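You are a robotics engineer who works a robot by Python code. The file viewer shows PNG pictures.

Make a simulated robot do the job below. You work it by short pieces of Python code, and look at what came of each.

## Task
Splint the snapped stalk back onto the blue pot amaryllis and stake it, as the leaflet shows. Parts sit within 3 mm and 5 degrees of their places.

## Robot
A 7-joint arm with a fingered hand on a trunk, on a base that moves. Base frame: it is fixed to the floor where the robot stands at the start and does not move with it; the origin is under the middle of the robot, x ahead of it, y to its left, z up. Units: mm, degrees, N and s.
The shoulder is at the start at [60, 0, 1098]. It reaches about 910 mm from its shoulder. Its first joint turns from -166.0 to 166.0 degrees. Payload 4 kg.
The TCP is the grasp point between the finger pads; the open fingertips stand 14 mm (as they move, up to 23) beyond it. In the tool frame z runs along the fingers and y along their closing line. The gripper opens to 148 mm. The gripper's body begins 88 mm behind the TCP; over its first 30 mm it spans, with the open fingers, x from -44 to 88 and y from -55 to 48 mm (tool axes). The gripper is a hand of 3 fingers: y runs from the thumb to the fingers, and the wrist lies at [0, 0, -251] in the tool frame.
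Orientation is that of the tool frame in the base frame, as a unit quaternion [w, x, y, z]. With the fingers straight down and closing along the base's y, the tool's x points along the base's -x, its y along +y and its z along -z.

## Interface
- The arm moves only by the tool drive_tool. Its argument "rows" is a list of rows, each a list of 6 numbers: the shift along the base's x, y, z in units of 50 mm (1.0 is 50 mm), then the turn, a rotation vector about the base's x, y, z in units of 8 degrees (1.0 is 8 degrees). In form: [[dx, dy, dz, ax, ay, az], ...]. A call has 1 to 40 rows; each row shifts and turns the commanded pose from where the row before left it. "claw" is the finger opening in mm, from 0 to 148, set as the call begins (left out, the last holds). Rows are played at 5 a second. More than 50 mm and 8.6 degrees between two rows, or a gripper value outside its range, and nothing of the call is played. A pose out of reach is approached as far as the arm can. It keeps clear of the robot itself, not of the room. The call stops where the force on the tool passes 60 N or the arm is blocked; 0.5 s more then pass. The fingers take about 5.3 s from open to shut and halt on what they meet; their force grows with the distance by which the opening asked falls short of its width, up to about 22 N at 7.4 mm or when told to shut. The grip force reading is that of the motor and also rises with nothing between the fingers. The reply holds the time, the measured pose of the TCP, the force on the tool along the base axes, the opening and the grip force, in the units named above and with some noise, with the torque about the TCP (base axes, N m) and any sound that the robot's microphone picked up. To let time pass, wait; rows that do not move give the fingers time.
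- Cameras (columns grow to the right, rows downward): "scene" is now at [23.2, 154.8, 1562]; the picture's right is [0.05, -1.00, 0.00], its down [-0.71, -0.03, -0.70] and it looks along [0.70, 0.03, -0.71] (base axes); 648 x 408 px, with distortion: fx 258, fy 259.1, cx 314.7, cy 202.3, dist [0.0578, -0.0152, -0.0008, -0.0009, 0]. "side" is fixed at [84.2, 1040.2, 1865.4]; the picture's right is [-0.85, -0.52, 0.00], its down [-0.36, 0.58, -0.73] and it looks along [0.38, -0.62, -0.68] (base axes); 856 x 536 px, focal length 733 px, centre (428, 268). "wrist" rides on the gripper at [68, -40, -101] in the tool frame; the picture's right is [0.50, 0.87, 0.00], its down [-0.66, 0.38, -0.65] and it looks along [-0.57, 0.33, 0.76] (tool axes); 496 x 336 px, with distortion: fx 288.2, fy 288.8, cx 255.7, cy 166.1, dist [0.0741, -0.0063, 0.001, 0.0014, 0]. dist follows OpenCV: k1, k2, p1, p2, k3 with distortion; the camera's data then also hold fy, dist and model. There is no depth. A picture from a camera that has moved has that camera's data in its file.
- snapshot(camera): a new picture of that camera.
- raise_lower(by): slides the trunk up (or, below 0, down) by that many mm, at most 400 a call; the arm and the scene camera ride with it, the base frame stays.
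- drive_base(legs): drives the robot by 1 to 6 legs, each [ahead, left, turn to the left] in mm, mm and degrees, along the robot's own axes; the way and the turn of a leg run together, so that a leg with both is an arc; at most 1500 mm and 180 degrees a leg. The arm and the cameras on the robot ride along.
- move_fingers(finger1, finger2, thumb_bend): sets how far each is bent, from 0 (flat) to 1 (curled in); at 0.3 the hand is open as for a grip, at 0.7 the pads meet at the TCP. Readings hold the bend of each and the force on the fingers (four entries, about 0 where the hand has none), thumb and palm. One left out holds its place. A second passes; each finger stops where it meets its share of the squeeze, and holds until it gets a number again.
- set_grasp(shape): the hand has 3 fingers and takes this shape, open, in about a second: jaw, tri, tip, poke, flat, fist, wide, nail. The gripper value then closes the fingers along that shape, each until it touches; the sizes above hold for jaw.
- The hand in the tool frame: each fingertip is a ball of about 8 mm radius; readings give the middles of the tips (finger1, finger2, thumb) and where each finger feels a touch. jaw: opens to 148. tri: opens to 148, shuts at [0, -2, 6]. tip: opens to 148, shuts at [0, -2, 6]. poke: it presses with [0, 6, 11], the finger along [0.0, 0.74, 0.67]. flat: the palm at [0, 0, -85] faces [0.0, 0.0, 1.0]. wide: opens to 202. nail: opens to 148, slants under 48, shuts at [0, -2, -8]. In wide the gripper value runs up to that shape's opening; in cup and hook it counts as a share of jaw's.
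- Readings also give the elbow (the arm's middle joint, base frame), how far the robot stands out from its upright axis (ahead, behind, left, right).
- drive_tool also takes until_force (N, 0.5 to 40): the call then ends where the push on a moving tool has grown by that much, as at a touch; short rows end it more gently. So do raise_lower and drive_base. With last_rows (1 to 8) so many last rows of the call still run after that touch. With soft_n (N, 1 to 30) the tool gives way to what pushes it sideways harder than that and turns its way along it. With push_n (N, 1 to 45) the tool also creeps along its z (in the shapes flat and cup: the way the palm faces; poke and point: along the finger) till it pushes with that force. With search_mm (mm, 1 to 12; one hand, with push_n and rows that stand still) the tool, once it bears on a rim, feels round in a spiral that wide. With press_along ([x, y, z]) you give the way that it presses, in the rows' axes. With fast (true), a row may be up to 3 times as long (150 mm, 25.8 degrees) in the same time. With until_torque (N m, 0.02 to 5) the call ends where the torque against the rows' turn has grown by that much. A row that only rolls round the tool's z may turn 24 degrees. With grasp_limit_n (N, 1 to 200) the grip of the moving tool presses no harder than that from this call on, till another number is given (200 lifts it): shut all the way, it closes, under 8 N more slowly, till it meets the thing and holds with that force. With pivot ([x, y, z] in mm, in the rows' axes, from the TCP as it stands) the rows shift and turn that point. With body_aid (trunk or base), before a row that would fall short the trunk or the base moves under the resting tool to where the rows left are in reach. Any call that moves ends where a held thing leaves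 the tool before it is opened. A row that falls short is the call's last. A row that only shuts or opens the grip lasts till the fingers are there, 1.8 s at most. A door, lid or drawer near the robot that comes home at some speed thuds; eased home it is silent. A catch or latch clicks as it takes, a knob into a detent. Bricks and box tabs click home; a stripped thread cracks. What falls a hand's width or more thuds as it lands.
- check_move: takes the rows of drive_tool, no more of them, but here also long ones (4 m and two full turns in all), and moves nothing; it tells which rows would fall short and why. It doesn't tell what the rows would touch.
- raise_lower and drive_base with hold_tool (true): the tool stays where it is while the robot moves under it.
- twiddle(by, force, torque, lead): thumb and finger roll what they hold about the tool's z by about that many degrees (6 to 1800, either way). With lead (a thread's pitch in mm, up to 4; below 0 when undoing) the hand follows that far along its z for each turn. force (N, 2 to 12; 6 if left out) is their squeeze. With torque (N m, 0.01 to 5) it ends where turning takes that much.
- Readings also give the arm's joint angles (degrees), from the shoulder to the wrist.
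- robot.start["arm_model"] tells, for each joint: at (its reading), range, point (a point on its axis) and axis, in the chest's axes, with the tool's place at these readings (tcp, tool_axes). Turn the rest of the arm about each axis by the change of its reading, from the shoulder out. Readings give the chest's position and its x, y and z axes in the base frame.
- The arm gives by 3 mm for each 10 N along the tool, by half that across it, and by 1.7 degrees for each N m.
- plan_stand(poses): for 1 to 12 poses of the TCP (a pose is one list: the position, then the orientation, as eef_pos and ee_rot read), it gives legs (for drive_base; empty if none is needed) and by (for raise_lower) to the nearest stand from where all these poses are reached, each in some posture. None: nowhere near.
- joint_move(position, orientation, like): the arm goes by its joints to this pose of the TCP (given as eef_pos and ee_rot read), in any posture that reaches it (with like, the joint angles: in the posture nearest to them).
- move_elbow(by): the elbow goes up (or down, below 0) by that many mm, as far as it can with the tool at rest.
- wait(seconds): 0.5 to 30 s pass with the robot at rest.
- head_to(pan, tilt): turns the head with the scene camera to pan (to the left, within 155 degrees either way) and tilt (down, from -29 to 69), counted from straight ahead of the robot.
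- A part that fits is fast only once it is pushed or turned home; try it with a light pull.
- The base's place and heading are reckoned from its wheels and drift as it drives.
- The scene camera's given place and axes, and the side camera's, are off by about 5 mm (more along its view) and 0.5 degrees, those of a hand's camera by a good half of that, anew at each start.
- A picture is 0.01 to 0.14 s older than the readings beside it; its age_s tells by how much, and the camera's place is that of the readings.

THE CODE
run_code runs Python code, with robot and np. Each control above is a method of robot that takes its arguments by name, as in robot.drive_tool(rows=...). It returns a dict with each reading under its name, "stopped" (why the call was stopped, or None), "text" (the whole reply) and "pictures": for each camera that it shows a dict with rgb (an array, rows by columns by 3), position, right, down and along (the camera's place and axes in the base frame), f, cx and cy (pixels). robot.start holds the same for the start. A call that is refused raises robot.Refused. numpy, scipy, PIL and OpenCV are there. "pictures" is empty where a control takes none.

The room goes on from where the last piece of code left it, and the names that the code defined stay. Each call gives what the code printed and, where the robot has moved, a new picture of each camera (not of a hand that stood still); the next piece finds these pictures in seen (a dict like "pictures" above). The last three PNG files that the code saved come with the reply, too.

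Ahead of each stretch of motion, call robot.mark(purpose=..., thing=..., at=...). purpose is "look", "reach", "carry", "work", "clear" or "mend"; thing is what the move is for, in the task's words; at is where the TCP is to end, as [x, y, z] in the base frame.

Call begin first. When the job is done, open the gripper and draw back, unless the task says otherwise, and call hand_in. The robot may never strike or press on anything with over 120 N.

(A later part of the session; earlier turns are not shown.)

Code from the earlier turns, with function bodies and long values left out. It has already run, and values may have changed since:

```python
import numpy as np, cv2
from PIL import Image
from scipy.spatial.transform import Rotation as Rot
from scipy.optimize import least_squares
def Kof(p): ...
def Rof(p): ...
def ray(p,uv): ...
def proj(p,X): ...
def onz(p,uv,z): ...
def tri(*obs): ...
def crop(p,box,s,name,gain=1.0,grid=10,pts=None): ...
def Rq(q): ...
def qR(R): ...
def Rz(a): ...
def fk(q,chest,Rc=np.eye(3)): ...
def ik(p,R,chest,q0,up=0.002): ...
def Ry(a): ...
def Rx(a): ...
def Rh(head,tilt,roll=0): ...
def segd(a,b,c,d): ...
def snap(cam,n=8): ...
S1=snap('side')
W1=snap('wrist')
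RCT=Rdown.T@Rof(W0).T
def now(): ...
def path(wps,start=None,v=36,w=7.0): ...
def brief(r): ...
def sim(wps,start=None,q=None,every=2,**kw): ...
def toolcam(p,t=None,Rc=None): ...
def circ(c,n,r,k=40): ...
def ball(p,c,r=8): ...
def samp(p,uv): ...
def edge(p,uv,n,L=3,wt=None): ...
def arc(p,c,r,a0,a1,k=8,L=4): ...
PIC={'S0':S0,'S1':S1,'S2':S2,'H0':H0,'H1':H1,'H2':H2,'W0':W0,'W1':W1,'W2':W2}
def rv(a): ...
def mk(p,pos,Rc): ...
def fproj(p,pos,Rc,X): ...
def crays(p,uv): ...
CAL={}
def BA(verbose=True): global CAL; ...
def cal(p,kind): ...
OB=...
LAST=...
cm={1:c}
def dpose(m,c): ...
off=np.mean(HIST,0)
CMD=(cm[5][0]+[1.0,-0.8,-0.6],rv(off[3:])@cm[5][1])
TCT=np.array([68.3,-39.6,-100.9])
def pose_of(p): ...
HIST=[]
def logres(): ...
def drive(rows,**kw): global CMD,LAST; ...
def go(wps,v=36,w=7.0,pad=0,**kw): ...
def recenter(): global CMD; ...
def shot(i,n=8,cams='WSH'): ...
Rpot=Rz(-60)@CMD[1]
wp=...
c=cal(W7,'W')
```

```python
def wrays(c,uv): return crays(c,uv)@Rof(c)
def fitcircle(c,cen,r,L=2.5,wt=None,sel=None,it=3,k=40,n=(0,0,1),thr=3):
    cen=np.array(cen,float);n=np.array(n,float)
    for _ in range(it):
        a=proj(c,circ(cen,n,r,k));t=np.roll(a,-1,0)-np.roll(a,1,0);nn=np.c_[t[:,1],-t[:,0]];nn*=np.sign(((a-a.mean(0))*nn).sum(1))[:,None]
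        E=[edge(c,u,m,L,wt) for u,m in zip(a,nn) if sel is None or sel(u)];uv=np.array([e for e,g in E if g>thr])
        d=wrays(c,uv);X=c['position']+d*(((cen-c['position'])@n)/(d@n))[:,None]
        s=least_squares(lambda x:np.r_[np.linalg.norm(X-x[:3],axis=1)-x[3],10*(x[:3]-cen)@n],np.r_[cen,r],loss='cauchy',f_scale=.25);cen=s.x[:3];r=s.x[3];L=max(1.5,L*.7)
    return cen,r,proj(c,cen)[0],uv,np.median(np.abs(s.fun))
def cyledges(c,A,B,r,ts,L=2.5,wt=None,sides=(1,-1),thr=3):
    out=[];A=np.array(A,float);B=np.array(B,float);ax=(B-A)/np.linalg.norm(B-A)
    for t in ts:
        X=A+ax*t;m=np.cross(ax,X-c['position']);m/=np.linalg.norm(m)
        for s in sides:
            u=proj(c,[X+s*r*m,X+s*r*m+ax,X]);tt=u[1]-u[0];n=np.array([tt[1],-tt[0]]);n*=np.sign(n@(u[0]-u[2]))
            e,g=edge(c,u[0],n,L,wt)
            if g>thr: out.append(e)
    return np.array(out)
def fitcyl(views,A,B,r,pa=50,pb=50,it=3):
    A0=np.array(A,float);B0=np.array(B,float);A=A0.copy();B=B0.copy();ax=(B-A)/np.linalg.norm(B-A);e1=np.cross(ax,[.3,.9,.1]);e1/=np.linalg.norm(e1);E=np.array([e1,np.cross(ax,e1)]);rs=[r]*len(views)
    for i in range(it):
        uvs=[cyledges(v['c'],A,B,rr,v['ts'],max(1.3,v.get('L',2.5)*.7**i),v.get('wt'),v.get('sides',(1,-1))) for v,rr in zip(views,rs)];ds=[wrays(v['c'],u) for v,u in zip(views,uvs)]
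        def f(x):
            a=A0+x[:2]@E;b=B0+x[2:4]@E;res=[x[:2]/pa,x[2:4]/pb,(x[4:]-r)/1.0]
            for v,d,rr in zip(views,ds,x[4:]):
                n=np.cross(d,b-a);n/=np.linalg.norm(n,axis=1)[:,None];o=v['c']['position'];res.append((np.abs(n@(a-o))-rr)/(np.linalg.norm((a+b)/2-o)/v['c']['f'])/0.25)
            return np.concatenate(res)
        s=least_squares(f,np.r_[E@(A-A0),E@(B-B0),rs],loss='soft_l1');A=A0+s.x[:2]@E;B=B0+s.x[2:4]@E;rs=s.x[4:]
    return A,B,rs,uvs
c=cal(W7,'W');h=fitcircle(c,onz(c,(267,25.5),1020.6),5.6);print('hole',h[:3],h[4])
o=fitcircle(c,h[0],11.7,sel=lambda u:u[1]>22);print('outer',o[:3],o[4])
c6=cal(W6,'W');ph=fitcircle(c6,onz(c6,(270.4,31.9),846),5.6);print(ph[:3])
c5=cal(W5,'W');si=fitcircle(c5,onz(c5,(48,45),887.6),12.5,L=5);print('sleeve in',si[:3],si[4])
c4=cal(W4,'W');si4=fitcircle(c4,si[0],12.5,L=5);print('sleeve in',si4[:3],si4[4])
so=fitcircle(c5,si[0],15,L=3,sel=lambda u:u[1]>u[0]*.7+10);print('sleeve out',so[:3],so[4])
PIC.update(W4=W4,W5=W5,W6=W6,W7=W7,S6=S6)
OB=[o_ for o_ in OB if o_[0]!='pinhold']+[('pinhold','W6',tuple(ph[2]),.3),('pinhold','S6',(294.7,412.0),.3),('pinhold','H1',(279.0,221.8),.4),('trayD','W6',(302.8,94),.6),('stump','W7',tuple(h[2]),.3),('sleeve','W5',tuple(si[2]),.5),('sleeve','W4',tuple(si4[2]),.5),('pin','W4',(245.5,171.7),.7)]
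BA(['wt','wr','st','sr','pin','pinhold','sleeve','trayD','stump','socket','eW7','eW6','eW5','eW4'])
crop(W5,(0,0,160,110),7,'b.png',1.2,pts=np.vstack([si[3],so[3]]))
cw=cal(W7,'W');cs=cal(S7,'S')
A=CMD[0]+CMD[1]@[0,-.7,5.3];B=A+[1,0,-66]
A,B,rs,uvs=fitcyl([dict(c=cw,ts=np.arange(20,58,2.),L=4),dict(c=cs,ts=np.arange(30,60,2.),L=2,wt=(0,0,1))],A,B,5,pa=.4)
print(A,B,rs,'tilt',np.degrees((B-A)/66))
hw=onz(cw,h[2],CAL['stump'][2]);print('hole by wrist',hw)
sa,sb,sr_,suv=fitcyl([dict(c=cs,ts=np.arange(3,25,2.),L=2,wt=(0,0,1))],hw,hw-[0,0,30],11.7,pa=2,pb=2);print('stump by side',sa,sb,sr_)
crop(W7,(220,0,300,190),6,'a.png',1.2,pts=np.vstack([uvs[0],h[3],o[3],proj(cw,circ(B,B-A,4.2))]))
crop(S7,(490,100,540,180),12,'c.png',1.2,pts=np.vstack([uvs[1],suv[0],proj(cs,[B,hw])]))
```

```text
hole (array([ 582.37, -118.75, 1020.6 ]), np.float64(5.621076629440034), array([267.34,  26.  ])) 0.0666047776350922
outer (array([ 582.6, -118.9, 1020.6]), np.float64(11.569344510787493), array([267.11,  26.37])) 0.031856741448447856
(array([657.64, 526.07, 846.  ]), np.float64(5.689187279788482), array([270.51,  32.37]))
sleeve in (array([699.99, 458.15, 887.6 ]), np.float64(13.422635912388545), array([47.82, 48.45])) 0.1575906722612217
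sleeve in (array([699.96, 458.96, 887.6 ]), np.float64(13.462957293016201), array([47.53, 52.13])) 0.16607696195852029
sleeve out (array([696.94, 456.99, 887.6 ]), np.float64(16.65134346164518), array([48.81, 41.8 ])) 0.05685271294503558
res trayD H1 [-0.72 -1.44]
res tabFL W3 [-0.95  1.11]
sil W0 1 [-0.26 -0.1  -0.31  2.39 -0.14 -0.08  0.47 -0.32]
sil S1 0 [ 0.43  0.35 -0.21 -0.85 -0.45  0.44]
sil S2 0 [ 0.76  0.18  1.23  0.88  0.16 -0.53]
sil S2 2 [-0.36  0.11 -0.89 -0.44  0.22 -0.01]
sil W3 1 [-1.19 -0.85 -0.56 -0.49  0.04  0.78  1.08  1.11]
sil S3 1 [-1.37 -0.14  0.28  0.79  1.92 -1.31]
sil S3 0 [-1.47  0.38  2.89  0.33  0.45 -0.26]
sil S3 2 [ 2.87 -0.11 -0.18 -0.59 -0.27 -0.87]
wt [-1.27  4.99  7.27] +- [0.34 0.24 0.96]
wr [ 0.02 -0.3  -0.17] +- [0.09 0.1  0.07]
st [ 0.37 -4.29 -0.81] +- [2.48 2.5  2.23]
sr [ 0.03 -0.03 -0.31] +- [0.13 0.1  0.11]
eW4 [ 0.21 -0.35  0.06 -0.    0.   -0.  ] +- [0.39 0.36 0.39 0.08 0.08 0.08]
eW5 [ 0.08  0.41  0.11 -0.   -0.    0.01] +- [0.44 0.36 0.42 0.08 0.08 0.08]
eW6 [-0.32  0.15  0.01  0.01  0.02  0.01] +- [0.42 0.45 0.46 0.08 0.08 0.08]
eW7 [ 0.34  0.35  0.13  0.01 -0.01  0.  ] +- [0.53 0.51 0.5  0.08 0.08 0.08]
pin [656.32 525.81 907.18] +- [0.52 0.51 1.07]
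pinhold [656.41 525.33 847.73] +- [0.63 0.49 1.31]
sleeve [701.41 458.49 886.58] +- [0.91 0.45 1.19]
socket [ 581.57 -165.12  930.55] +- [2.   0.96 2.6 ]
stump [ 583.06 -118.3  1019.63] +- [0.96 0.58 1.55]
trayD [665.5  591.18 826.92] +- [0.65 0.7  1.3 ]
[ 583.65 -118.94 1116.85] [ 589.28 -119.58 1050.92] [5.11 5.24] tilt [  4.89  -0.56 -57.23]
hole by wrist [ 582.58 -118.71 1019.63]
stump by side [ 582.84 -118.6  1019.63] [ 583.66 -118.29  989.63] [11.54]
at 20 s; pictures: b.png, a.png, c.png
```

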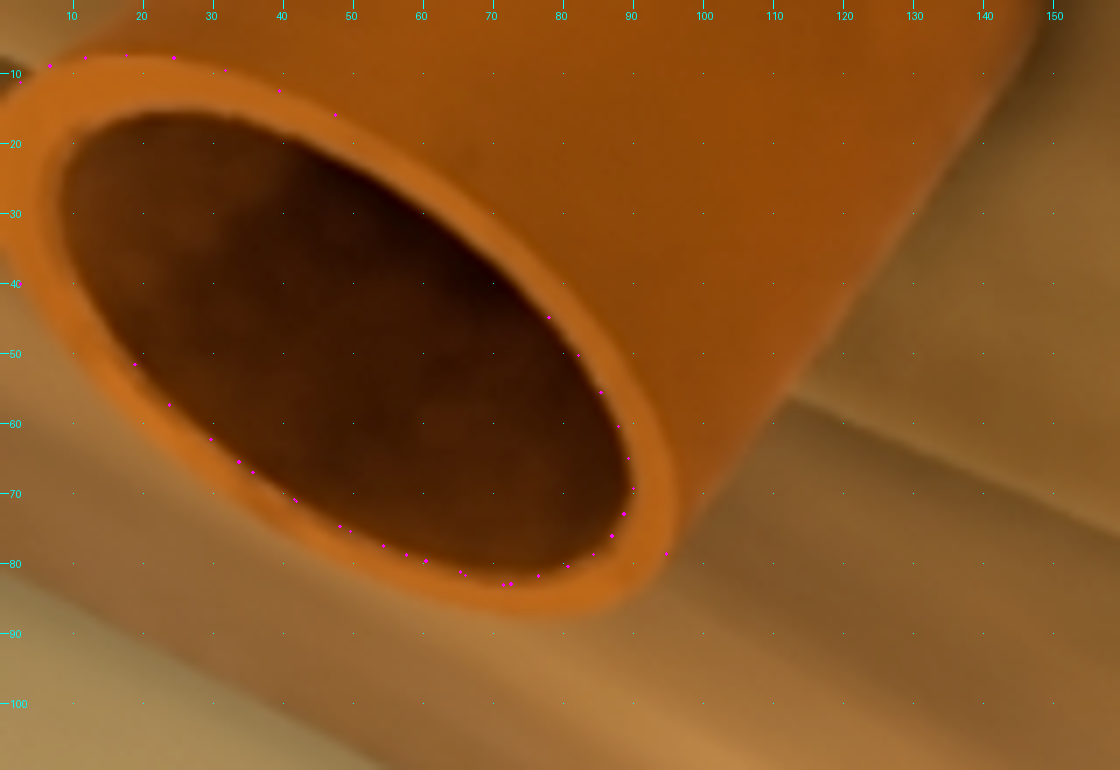

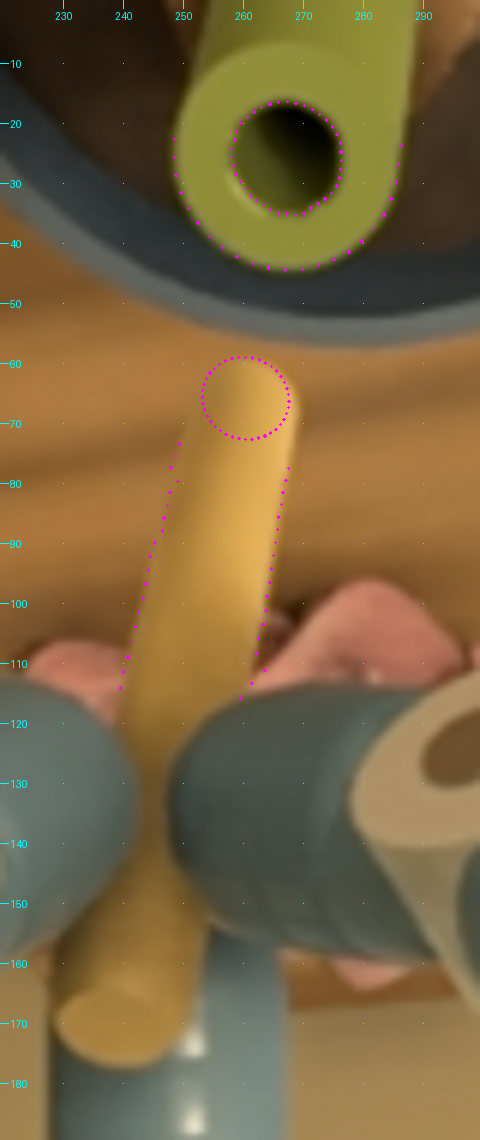

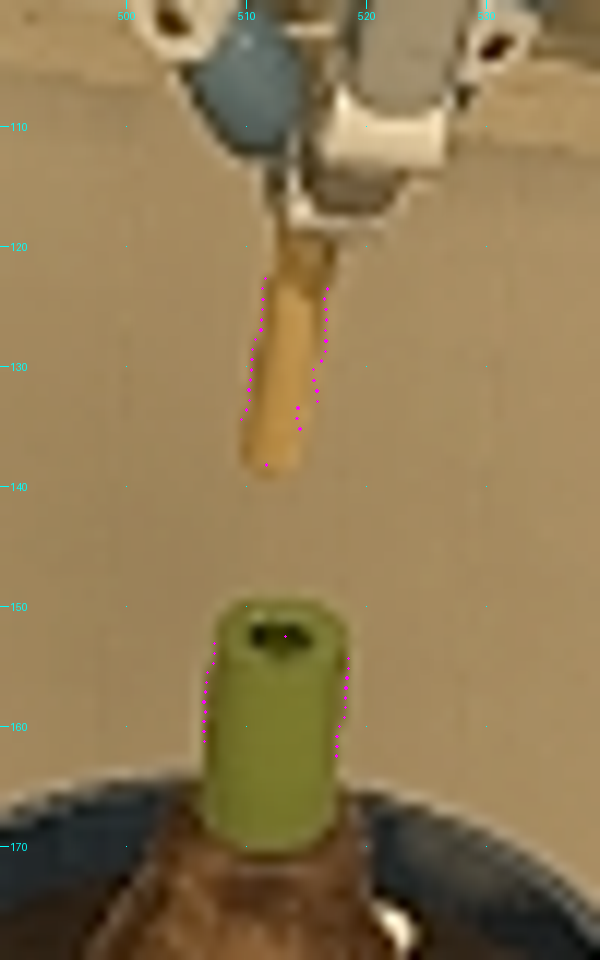

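```python
def circ_from_pts(c,uv,z):
    X=np.array([onz(c,u,z) for u in uv]);s=least_squares(lambda x:np.linalg.norm(X[:,:2]-x[:2],axis=1)-x[2],np.r_[X.mean(0)[:2],10]);return np.r_[s.x[:2],z],s.x[2]
c5=cal(W5,'W');c4=cal(W4,'W')
ci,ri=circ_from_pts(c5,[(8,30),(25,15.3),(60,28),(90,69),(72,83),(29.5,62)],886.6)
si=fitcircle(c5,ci,ri);si4=fitcircle(c4,ci,ri,L=4);so=fitcircle(c5,si[0],si[1]+2.4,L=3);print(si[:3],si[4],si4[:3],si4[4],so[:3],so[4])
OB=[o_ for o_ in OB if not(o_[0]=='sleeve' and o_[1] in('W4','W5'))]+[('sleeve','W5',tuple(si[2]),.4),('sleeve','W4',tuple(si4[2]),.4)]
BA(['wt','wr','pin','pinhold','sleeve','trayD','stump','socket','eW7'])
cw=cal(W7,'W');cs=cal(S7,'S')
hw=onz(cw,h[2],CAL['stump'][2]);print('hole',hw)
def sidecent(S,bg,u0,u1,vs,feat):
    out=[]
    for v in vs:
        d=feat(S['rgbf'][v,u0:u1])-feat(bg['rgbf'][v,u0:u1]);d=np.clip(d,0,None);d=np.clip(d/np.percentile(d,90)-.15,0,.7);out.append(((d*np.arange(u0,u1)).sum()/d.sum(),v))
    return np.array(out)
def sideoff(cs,uv,ref):
    # lateral offset (mm, + = picture left) and height where the ray passes the vertical through ref
    o=cs['position'];f=np.r_[(ref-o)[:2],0];D=np.linalg.norm(f);f/=D;l=np.cross([0,0,1],f);d=wrays(cs,uv);X=o+d*(D/(d@f))[:,None];return np.c_[(X-ref)@l,X[:,2]],l
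sat=lambda a:(a[...,0]+a[...,1]-2*a[...,2])/(a.sum(-1)+1)
uv=sidecent(S7,S1,503,524,range(120,139),sat);so_,l=sideoff(cs,uv,hw);print(so_.T,l,np.degrees(np.polyfit(so_[:,1],so_[:,0],1)[0]))
print('grip centre lateral',(CMD[0]+CMD[1]@[0,-.7,5.3]-hw)@l)
crop(S7,(495,110,535,175),16,'c.png',1.2,pts=np.vstack([uv,proj(cs,[hw+[0,0,z] for z in range(-30,100,10)])]))
```

```text
(array([701.58, 459.36, 886.6 ]), np.float64(12.479933762483107), array([51.01, 52.11])) 0.05829737961579262 (array([701.75, 460.02, 886.6 ]), np.float64(12.480819448103707), array([49.97, 55.55])) 0.06506395624566075 (array([702.1 , 459.31, 886.6 ]), np.float64(15.154532928512102), array([50.11, 52.6 ])) 0.04475077663527216
res trayD H1 [-0.65 -1.41]
res tabFL W3 [-0.95  1.13]
sil W0 1 [-0.26 -0.11 -0.32  2.37 -0.16 -0.09  0.46 -0.32]
sil S1 0 [ 0.38  0.27 -0.3  -0.91 -0.46  0.48]
sil S2 0 [ 0.77  0.21  1.26  0.91  0.18 -0.54]
sil S2 2 [-0.41  0.13 -0.81 -0.35  0.29 -0.01]
sil W3 1 [-1.18 -0.86 -0.57 -0.5   0.03  0.77  1.07  1.11]
sil S3 1 [-1.43 -0.2   0.23  0.77  1.93 -1.27]
sil S3 0 [-1.45  0.45  2.98  0.41  0.48 -0.28]
sil S3 2 [ 2.77 -0.15 -0.15 -0.49 -0.17 -0.81]
wt [-1.12  4.84  7.11] +- [0.34 0.24 0.96]
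wr [-0.01 -0.3  -0.17] +- [0.09 0.1  0.07]
eW7 [ 0.39  0.39  0.15  0.02 -0.02  0.  ] +- [0.54 0.52 0.51 0.08 0.08 0.08]
pin [656.42 526.01 906.94] +- [0.52 0.5  1.07]
pinhold [656.52 525.51 847.43] +- [0.62 0.49 1.32]
sleeve [701.41 459.35 886.93] +- [0.9  0.44 1.17]
socket [ 581.7  -165.    930.28] +- [2.   0.96 2.6 ]
stump [ 583.11 -118.21 1019.48] +- [0.97 0.59 1.56]
trayD [665.51 591.42 826.83] +- [0.66 0.7  1.3 ]
hole [ 582.57 -118.66 1019.48]
[[   2.75    2.61    2.46    3.48    3.68    3.65    3.76    3.66    3.9     4.14    4.34    4.43    4.46    4.5     5.01    5.34    5.44    5.45
     5.42]
 [1095.3  1093.05 1090.8  1088.45 1086.15 1083.88 1081.58 1079.3  1076.99 1074.67 1072.35 1070.03 1067.71 1065.39 1063.02 1060.67 1058.32 1055.98
  1053.64]] [ 0.92  0.4  -0.  ] -4.039577683126327
grip centre lateral 1.194063496770407
at 20 s; pictures: c.png
```

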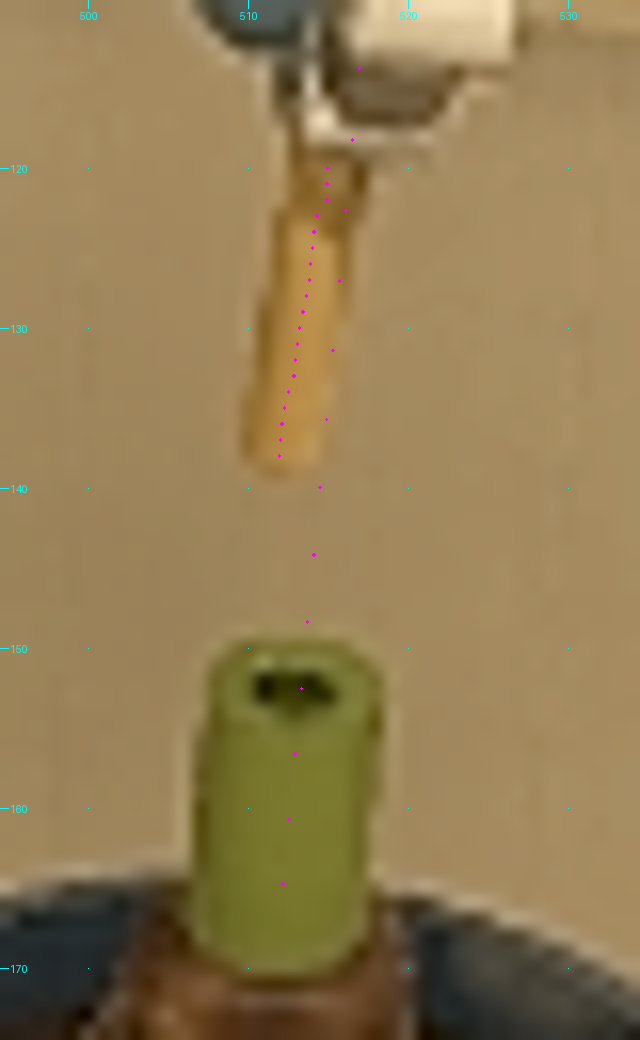

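```python
def align(d,t=(0,0,-1)):
    d=np.array(d,float)/np.linalg.norm(d);t=np.array(t,float);a=np.cross(d,t);s=np.linalg.norm(a);return Rot.from_rotvec(a/s*np.arctan2(s,d@t)).as_matrix()
B=A+np.array([5.3,-.63,-66]);pinA=CMD[1].T@(A-CMD[0]);pinB=CMD[1].T@(B-CMD[0])
Rn=align(B-A)@CMD[1];HOLE=hw.copy()
tgt=HOLE+[0,0,5]-Rn@pinB;print(tgt)
go([(tgt,Rn)],v=14,w=3,pad=1)
shot(8,cams='WS')
cw=cal(W8,'W');cs=cal(S8,'S');A8=CMD[0]+CMD[1]@pinA;B8=CMD[0]+CMD[1]@pinB
crop(W8,(225,10,305,120),10,'a.png',1.2,pts=np.vstack([proj(cw,circ(HOLE,[0,0,1],5.6)),proj(cw,circ(HOLE,[0,0,1],11.6)),proj(cw,circ(B8,B8-A8,4.2))]))
crop(S8,(495,110,535,175),16,'c.png',1.2,pts=proj(cs,[HOLE+[0,0,z] for z in range(-30,100,10)]))
```

```text
[ 582.34 -116.77 1095.9 ]
stop: None
  clock 21.3;  eef_pos [581.5, -116.8, 1098.3];  contact_force [0.3, 0.2, -0.9];  ft_torque [0.0, 0.04, -0.01];  grip_width 8.3;  grip_force 15.9;  bend [0.7, 0.7, 0.67];  finger forces [12.6, 13.5, 0.1, 0.0, 15.3, 0.0];  fingertips [[8.6, 4.7, 5.3], [-8.9, 5.1, 5.7], [0.1, -11.2, 5.0]];  touch [[3.6, 1.3, 5.4], [-4.7, 2.3, 3.8], [-0.2, -6.3, 5.8]];  joint angles [17.1, 42.3, -26.4, 62.9, 17.5, 68.2, -99.6];  elbow [297.3, 121.4, 1376.8];  joints allow a turn about the tool's z of [290.0, -80.0];  chest position [3.9, 208.9, 1147.4];
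CMD [ 582.34 -116.77 1095.9 ] res [ 0.82  0.85  2.6  -0.3  -0.42 -0.01] [-0.84 -0.03  2.4  -0.2  -0.4   0.06]
at 21 s; pictures: scene, wrist, side, a.png, c.png
```

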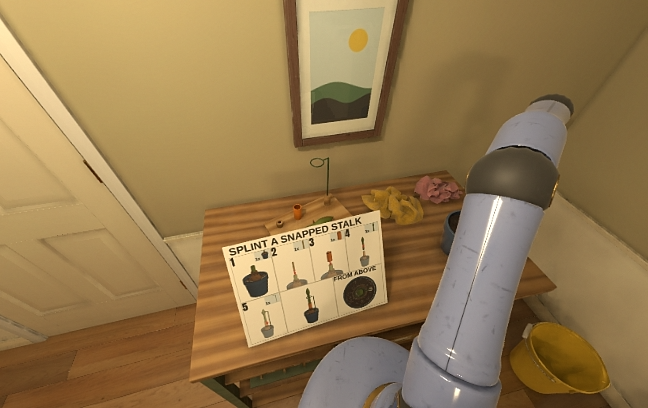

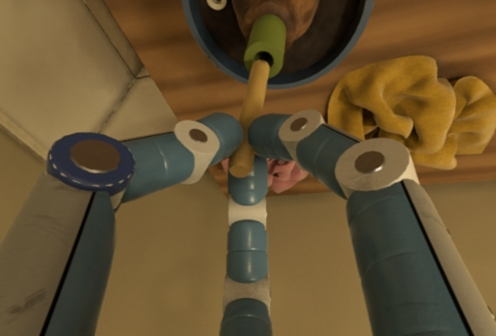

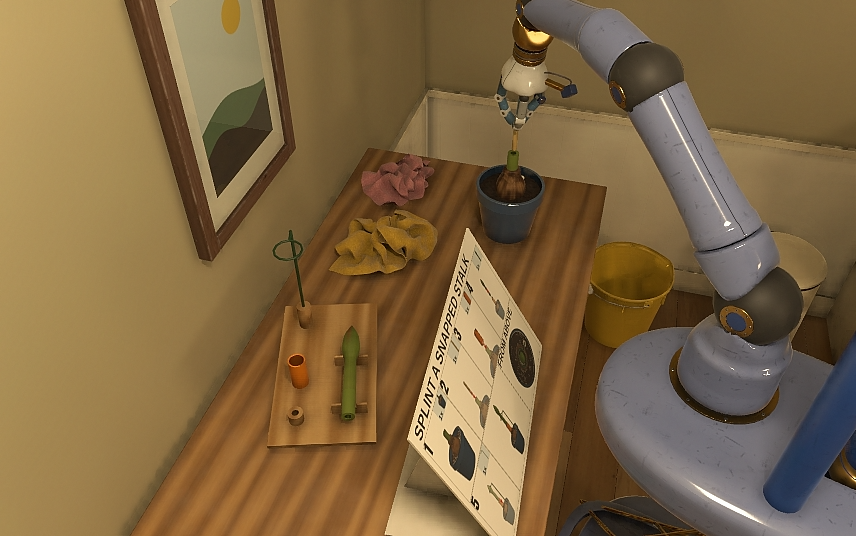

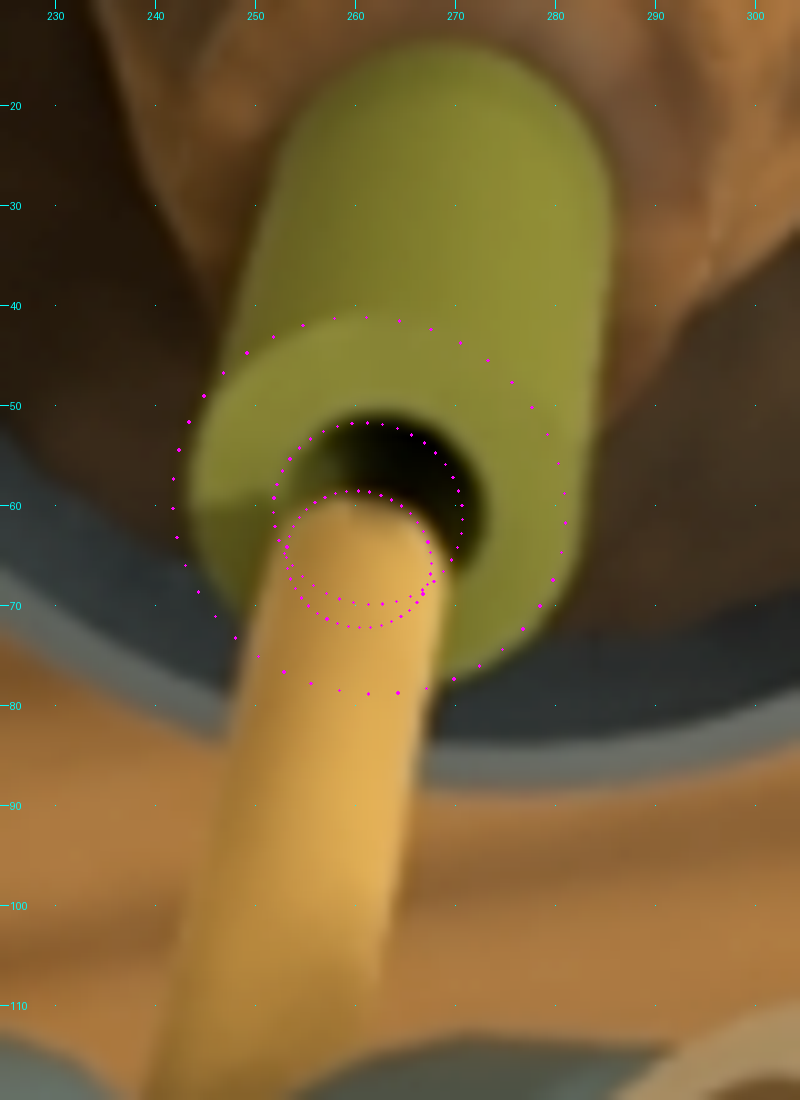

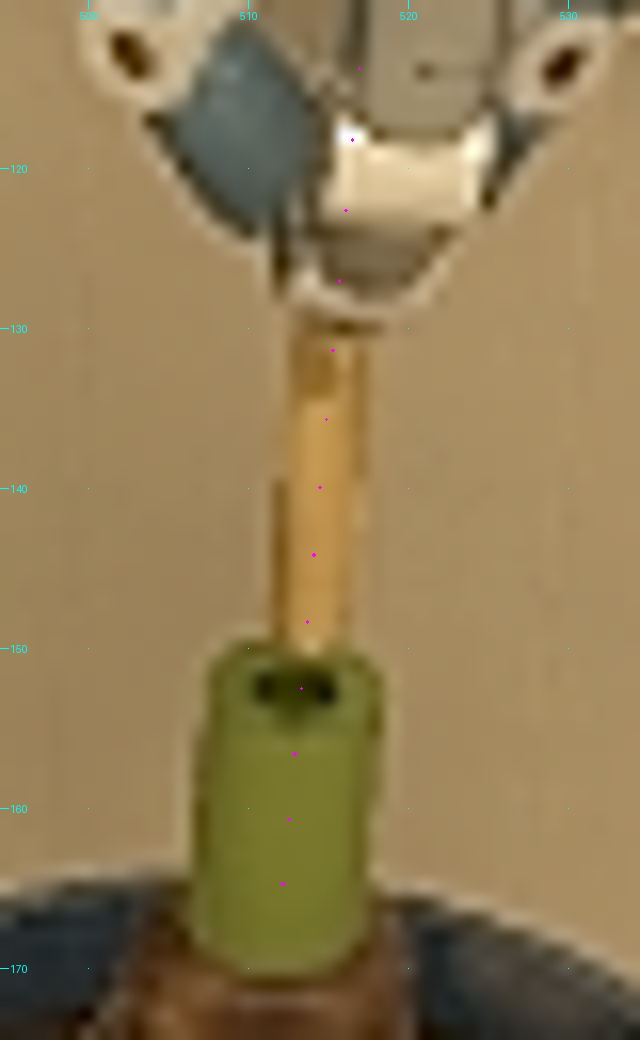

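```python
robot.mark(purpose='work',thing='splint pin into the stump',at=(CMD[0]+[0.2,1.1,-48]).tolist())
rows=[[0.2/50,1.1/50,-1/50,0,0,0]]+[[0,0,-2/50,0,0,0]]*6+[[0,0,-3/50,0,0,0]]*14
drive(rows,until_force=4)
shot(9,cams='WS')
crop(W9,(190,40,320,190),7,'a.png',1.2)
crop(S9,(485,110,545,185),12,'c.png',1.2)
```

```text
stop: stopped in row 19: the force on the tool changed by as much as was asked; the commanded pose now lies on the row's line, as far along as the tool got
  clock 25.6;  eef_pos [583.2, -115.2, 1055.7];  contact_force [0.5, 0.5, 1.8];  ft_torque [-0.02, -0.01, 0.0];  grip_width 8.4;  grip_force 16.1;  bend [0.7, 0.7, 0.67];  finger forces [13.5, 13.9, 0.1, 0.0, 16.5, 0.0];  fingertips [[8.6, 4.7, 5.3], [-7.9, 4.8, 5.3], [0.1, -11.2, 5.0]];  touch [[3.8, 0.6, 6.7], [-4.6, 2.1, 3.7], [0.3, -6.0, 5.2]];  joint angles [17.0, 43.8, -25.2, 67.8, 17.8, 61.9, -100.1];  elbow [302.4, 116.8, 1368.4];  joints allow a turn about the tool's z of [290.0, -90.0];  chest position [3.8, 209.0, 1147.4];  stopped in row 19 the force on the tool changed by as much as was asked; the commanded pose now lies on the row's line, as far along as the tool got;
planned [ 582.54 -115.67 1040.9 ]
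CMD [ 582.98 -114.64 1055.86] res [-0.22  0.56  0.16 -0.04  0.02 -0.06] [ 0.22 -0.56 -0.16  0.04 -0.02  0.06]
at 26 s; pictures: scene, wrist, side, a.png, c.png
```

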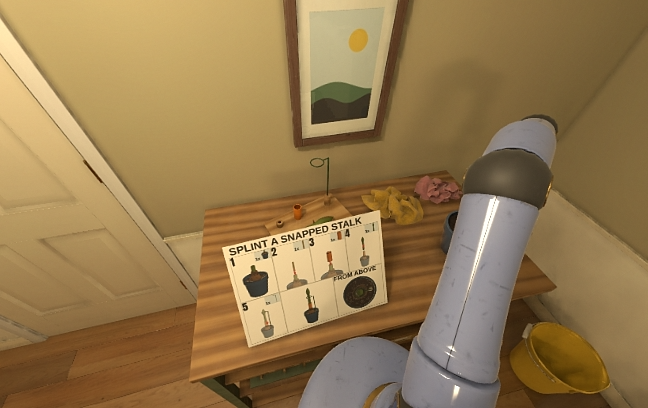

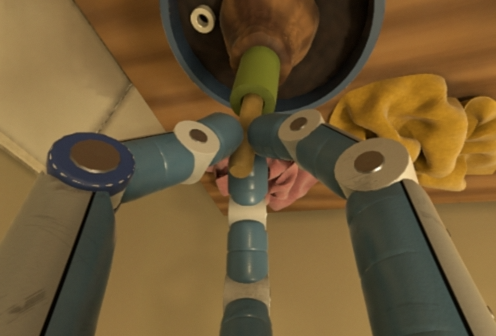

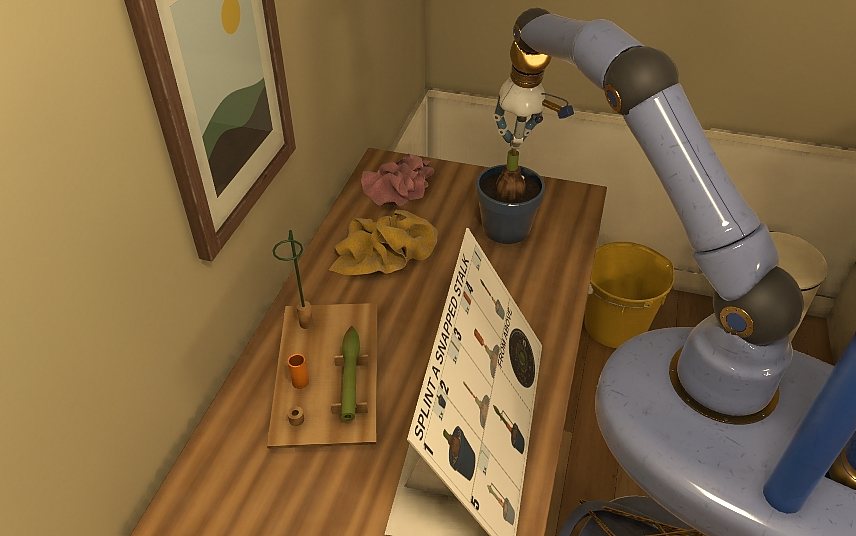

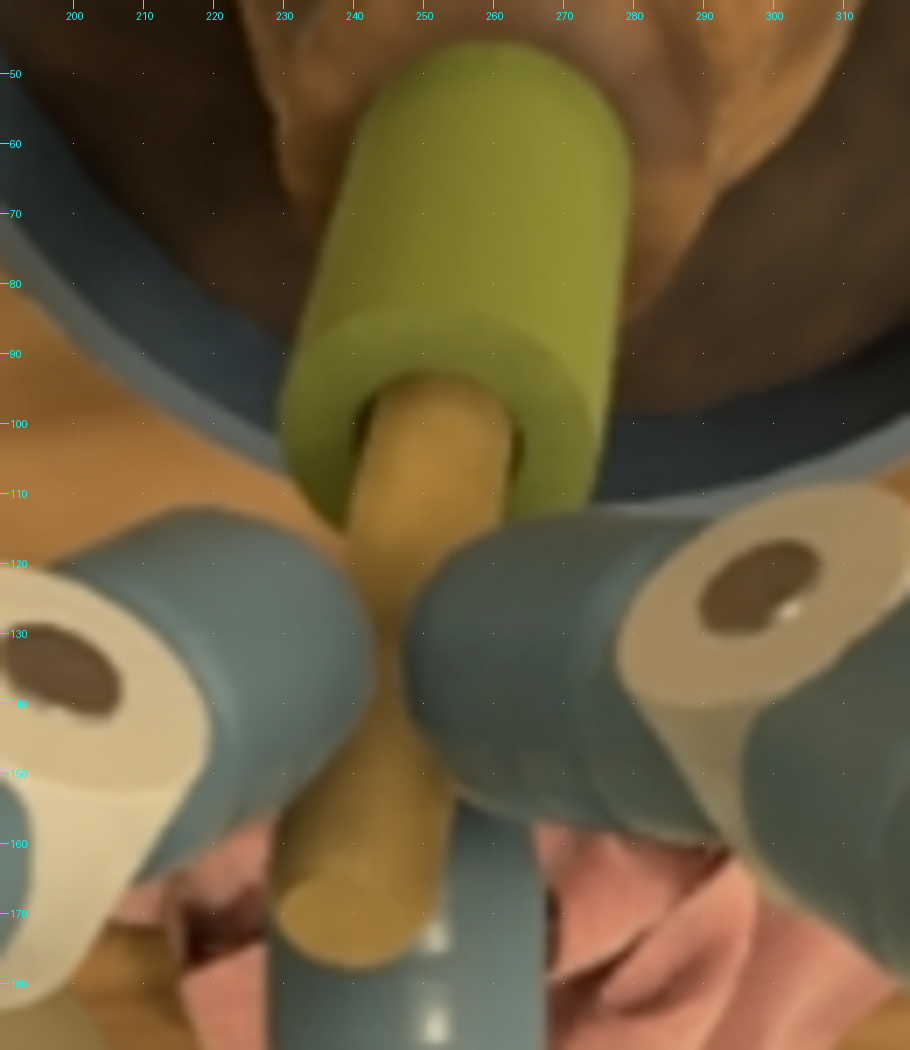

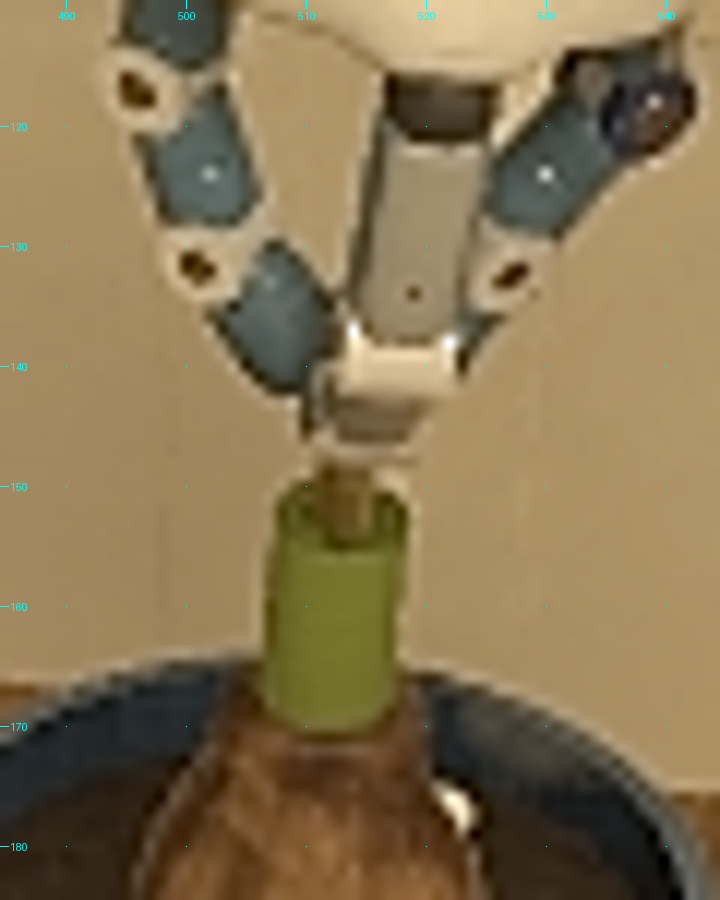

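```python
drive([[0,0,-1/50,0,0,0]]*12,until_force=12)
shot(10,cams='WS')
crop(W10,(190,40,320,190),7,'a.png',1.2)
```

```text
stop: stopped in row 9: the force on the tool changed by as much as was asked; the commanded pose now lies on the row's line, as far along as the tool got
  clock 28.0;  eef_pos [583.1, -114.8, 1055.3];  contact_force [-0.6, -0.1, 2.8];  ft_torque [0.0, 0.01, 0.05];  grip_width 8.6;  grip_force 16.2;  bend [0.7, 0.69, 0.67];  finger forces [14.3, 14.4, 0.0, 0.1, 17.3, 0.1];  fingertips [[8.6, 4.7, 5.3], [-8.7, 5.9, 5.2], [0.1, -11.2, 5.0]];  touch [[3.2, 0.4, 5.9], [-5.3, 2.1, 3.8], [-0.3, -6.4, 5.0]];  joint angles [17.1, 43.7, -25.0, 67.9, 17.7, 61.9, -100.0];  elbow [302.2, 118.5, 1365.2];  joints allow a turn about the tool's z of [290.0, -90.0];  chest position [3.7, 209.0, 1147.3];  stopped in row 9 the force on the tool changed by as much as was asked; the commanded pose now lies on the row's line, as far along as the tool got;
planned [ 582.98 -114.64 1043.86]
CMD [ 582.84 -114.24 1055.46] res [-0.26  0.56  0.16 -0.03  0.01 -0.04] [ 0.26 -0.56 -0.16  0.03 -0.01  0.04]
at 28 s; pictures: scene, wrist, side, a.png
```

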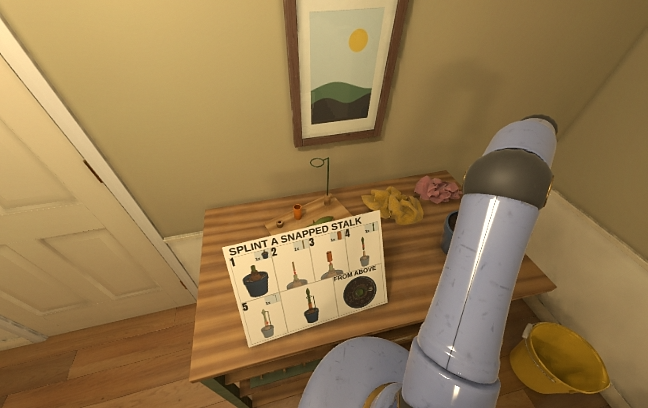

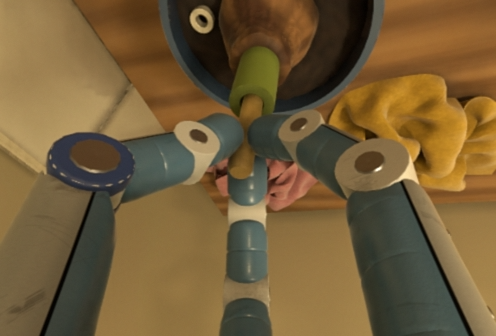

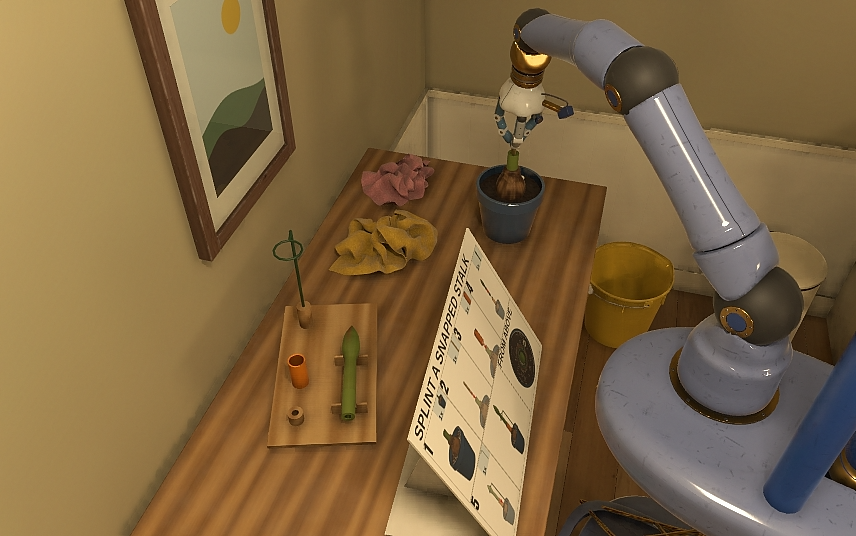

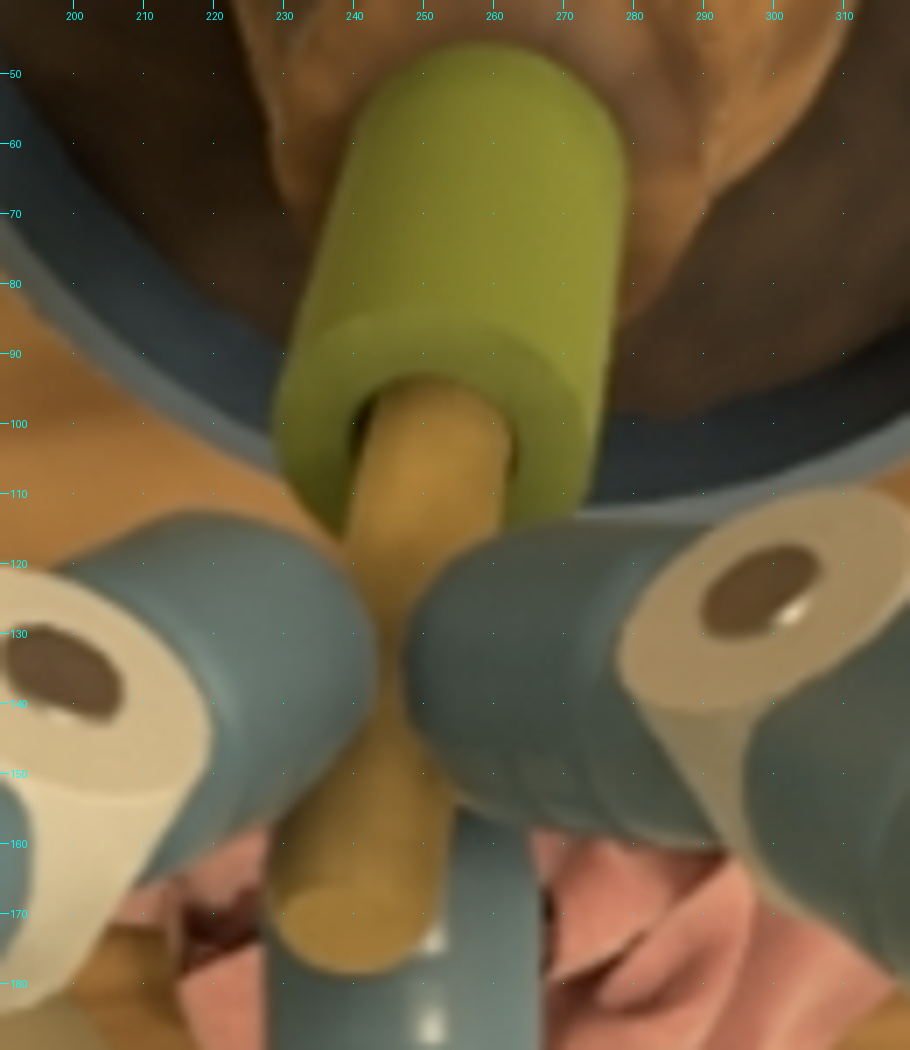

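```python
c9=cal(W9,'W')
W8['pose']=(W8['pose'][0]+[0,0.2,1.7],rv([-.2,-.38,0])@W8['pose'][1]);W7['pose']=(W7['pose'][0]+[0,0.2,1.4],rv([-.2,-.38,0])@W7['pose'][1])
c8=cal(W8,'W')
o8=fitcircle(c8,onz(c8,(263.2,59.8),1020),5.6,sel=lambda u:u[1]<58 or (u[0]>270 and u[1]<65));o8b=fitcircle(c8,o8[0],11.6,sel=lambda u:u[1]>52 and(u[0]<248 or u[0]>269));print(o8[:3],o8b[:3])
sk=fitcircle(c9,onz(c9,(202.5,20),930),8.5,L=3,sel=lambda u:u[1]>12);sk2=fitcircle(c9,sk[0],3.3,L=2);print(sk[:3],sk2[:3])
PIC.update(W8=W8,W9=W9)
OB+=[('stump','W8',tuple((o8[2]+o8b[2])/2),.4),('stump','W9',(252.0,102.7),.6),('socket','W9',tuple(sk2[2]),.3)]
BA(['wt','wr','sleeve','trayD','pin','stump','socket','eW7','eW8','eW9'])
c9=cal(W9,'W');st=CAL['stump']
for L in [34,35,36,38,40]: print(L,proj(c9,circ(onz(c9,(252,102.7),st[2])-[0,0,L],[0,0,1],11.6))[:,1].min())
crop(W9,(170,0,320,130),7,'a.png',1.2,pts=np.vstack([sk[3],sk2[3],proj(c9,circ(onz(c9,(252,102.7),st[2]),[0,0,1],11.6))]))
a=W1['rgbf'][90:160,285:445][::-1,::-1];a=np.clip((a/np.median(a,(0,1))-.6)*2*255,0,255).astype(np.uint8);Image.fromarray(a).resize((1600,700),Image.BICUBIC).save('b.png')
```

```text
(array([ 583.47, -117.85, 1020.  ]), np.float64(5.991282379145879), array([262.98,  60.72])) (array([ 583.28, -117.82, 1020.  ]), np.float64(11.692146814374007), array([263.04,  60.41]))
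(array([ 582.6 , -164.43,  930.  ]), np.float64(8.261254013059604), array([201.85,  20.46])) (array([ 582.41, -164.15,  930.  ]), np.float64(3.996399112350041), array([202.19,  20.18]))
res trayD H1 [-0.66 -1.4 ]
res tabFL W3 [-0.94  1.13]
sil W0 1 [-0.27 -0.12 -0.33  2.37 -0.16 -0.09  0.48 -0.3 ]
sil S1 0 [ 0.38  0.26 -0.32 -0.93 -0.46  0.49]
sil S2 0 [ 0.76  0.17  1.2   0.85  0.14 -0.55]
sil S2 2 [-0.41  0.13 -0.82 -0.35  0.3   0.01]
sil W3 1 [-1.17 -0.86 -0.58 -0.51  0.02  0.77  1.08  1.12]
sil S3 1 [-1.44 -0.2   0.24  0.79  1.95 -1.25]
sil S3 0 [-1.45  0.44  2.96  0.38  0.48 -0.27]
sil S3 2 [ 2.75 -0.17 -0.16 -0.48 -0.14 -0.78]
wt [-1.13  4.85  7.02] +- [0.34 0.24 0.96]
wr [-0.   -0.31 -0.19] +- [0.09 0.09 0.07]
eW7 [-0.02  0.97 -0.07  0.03  0.    0.  ] +- [0.38 0.45 0.47 0.08 0.08 0.08]
eW8 [ 0.17  0.03  0.09  0.   -0.01  0.  ] +- [0.39 0.38 0.47 0.08 0.08 0.08]
eW9 [ 0.03 -0.51  0.09 -0.01 -0.    0.  ] +- [0.4  0.42 0.46 0.08 0.08 0.08]
pin [656.39 526.   907.07] +- [0.52 0.5  1.07]
sleeve [701.47 459.38 887.03] +- [0.88 0.44 1.17]
socket [ 582.44 -164.71  930.22] +- [0.99 0.73 2.08]
stump [ 583.97 -117.89 1019.49] +- [0.85 0.44 1.49]
trayD [665.51 591.43 826.89] +- [0.65 0.69 1.3 ]
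34 46.761932515057026
35 45.86145571164424
36 44.967892709787805
38 43.20118127189579
40 41.46115783790462
at 28 s; pictures: a.png, b.png
```

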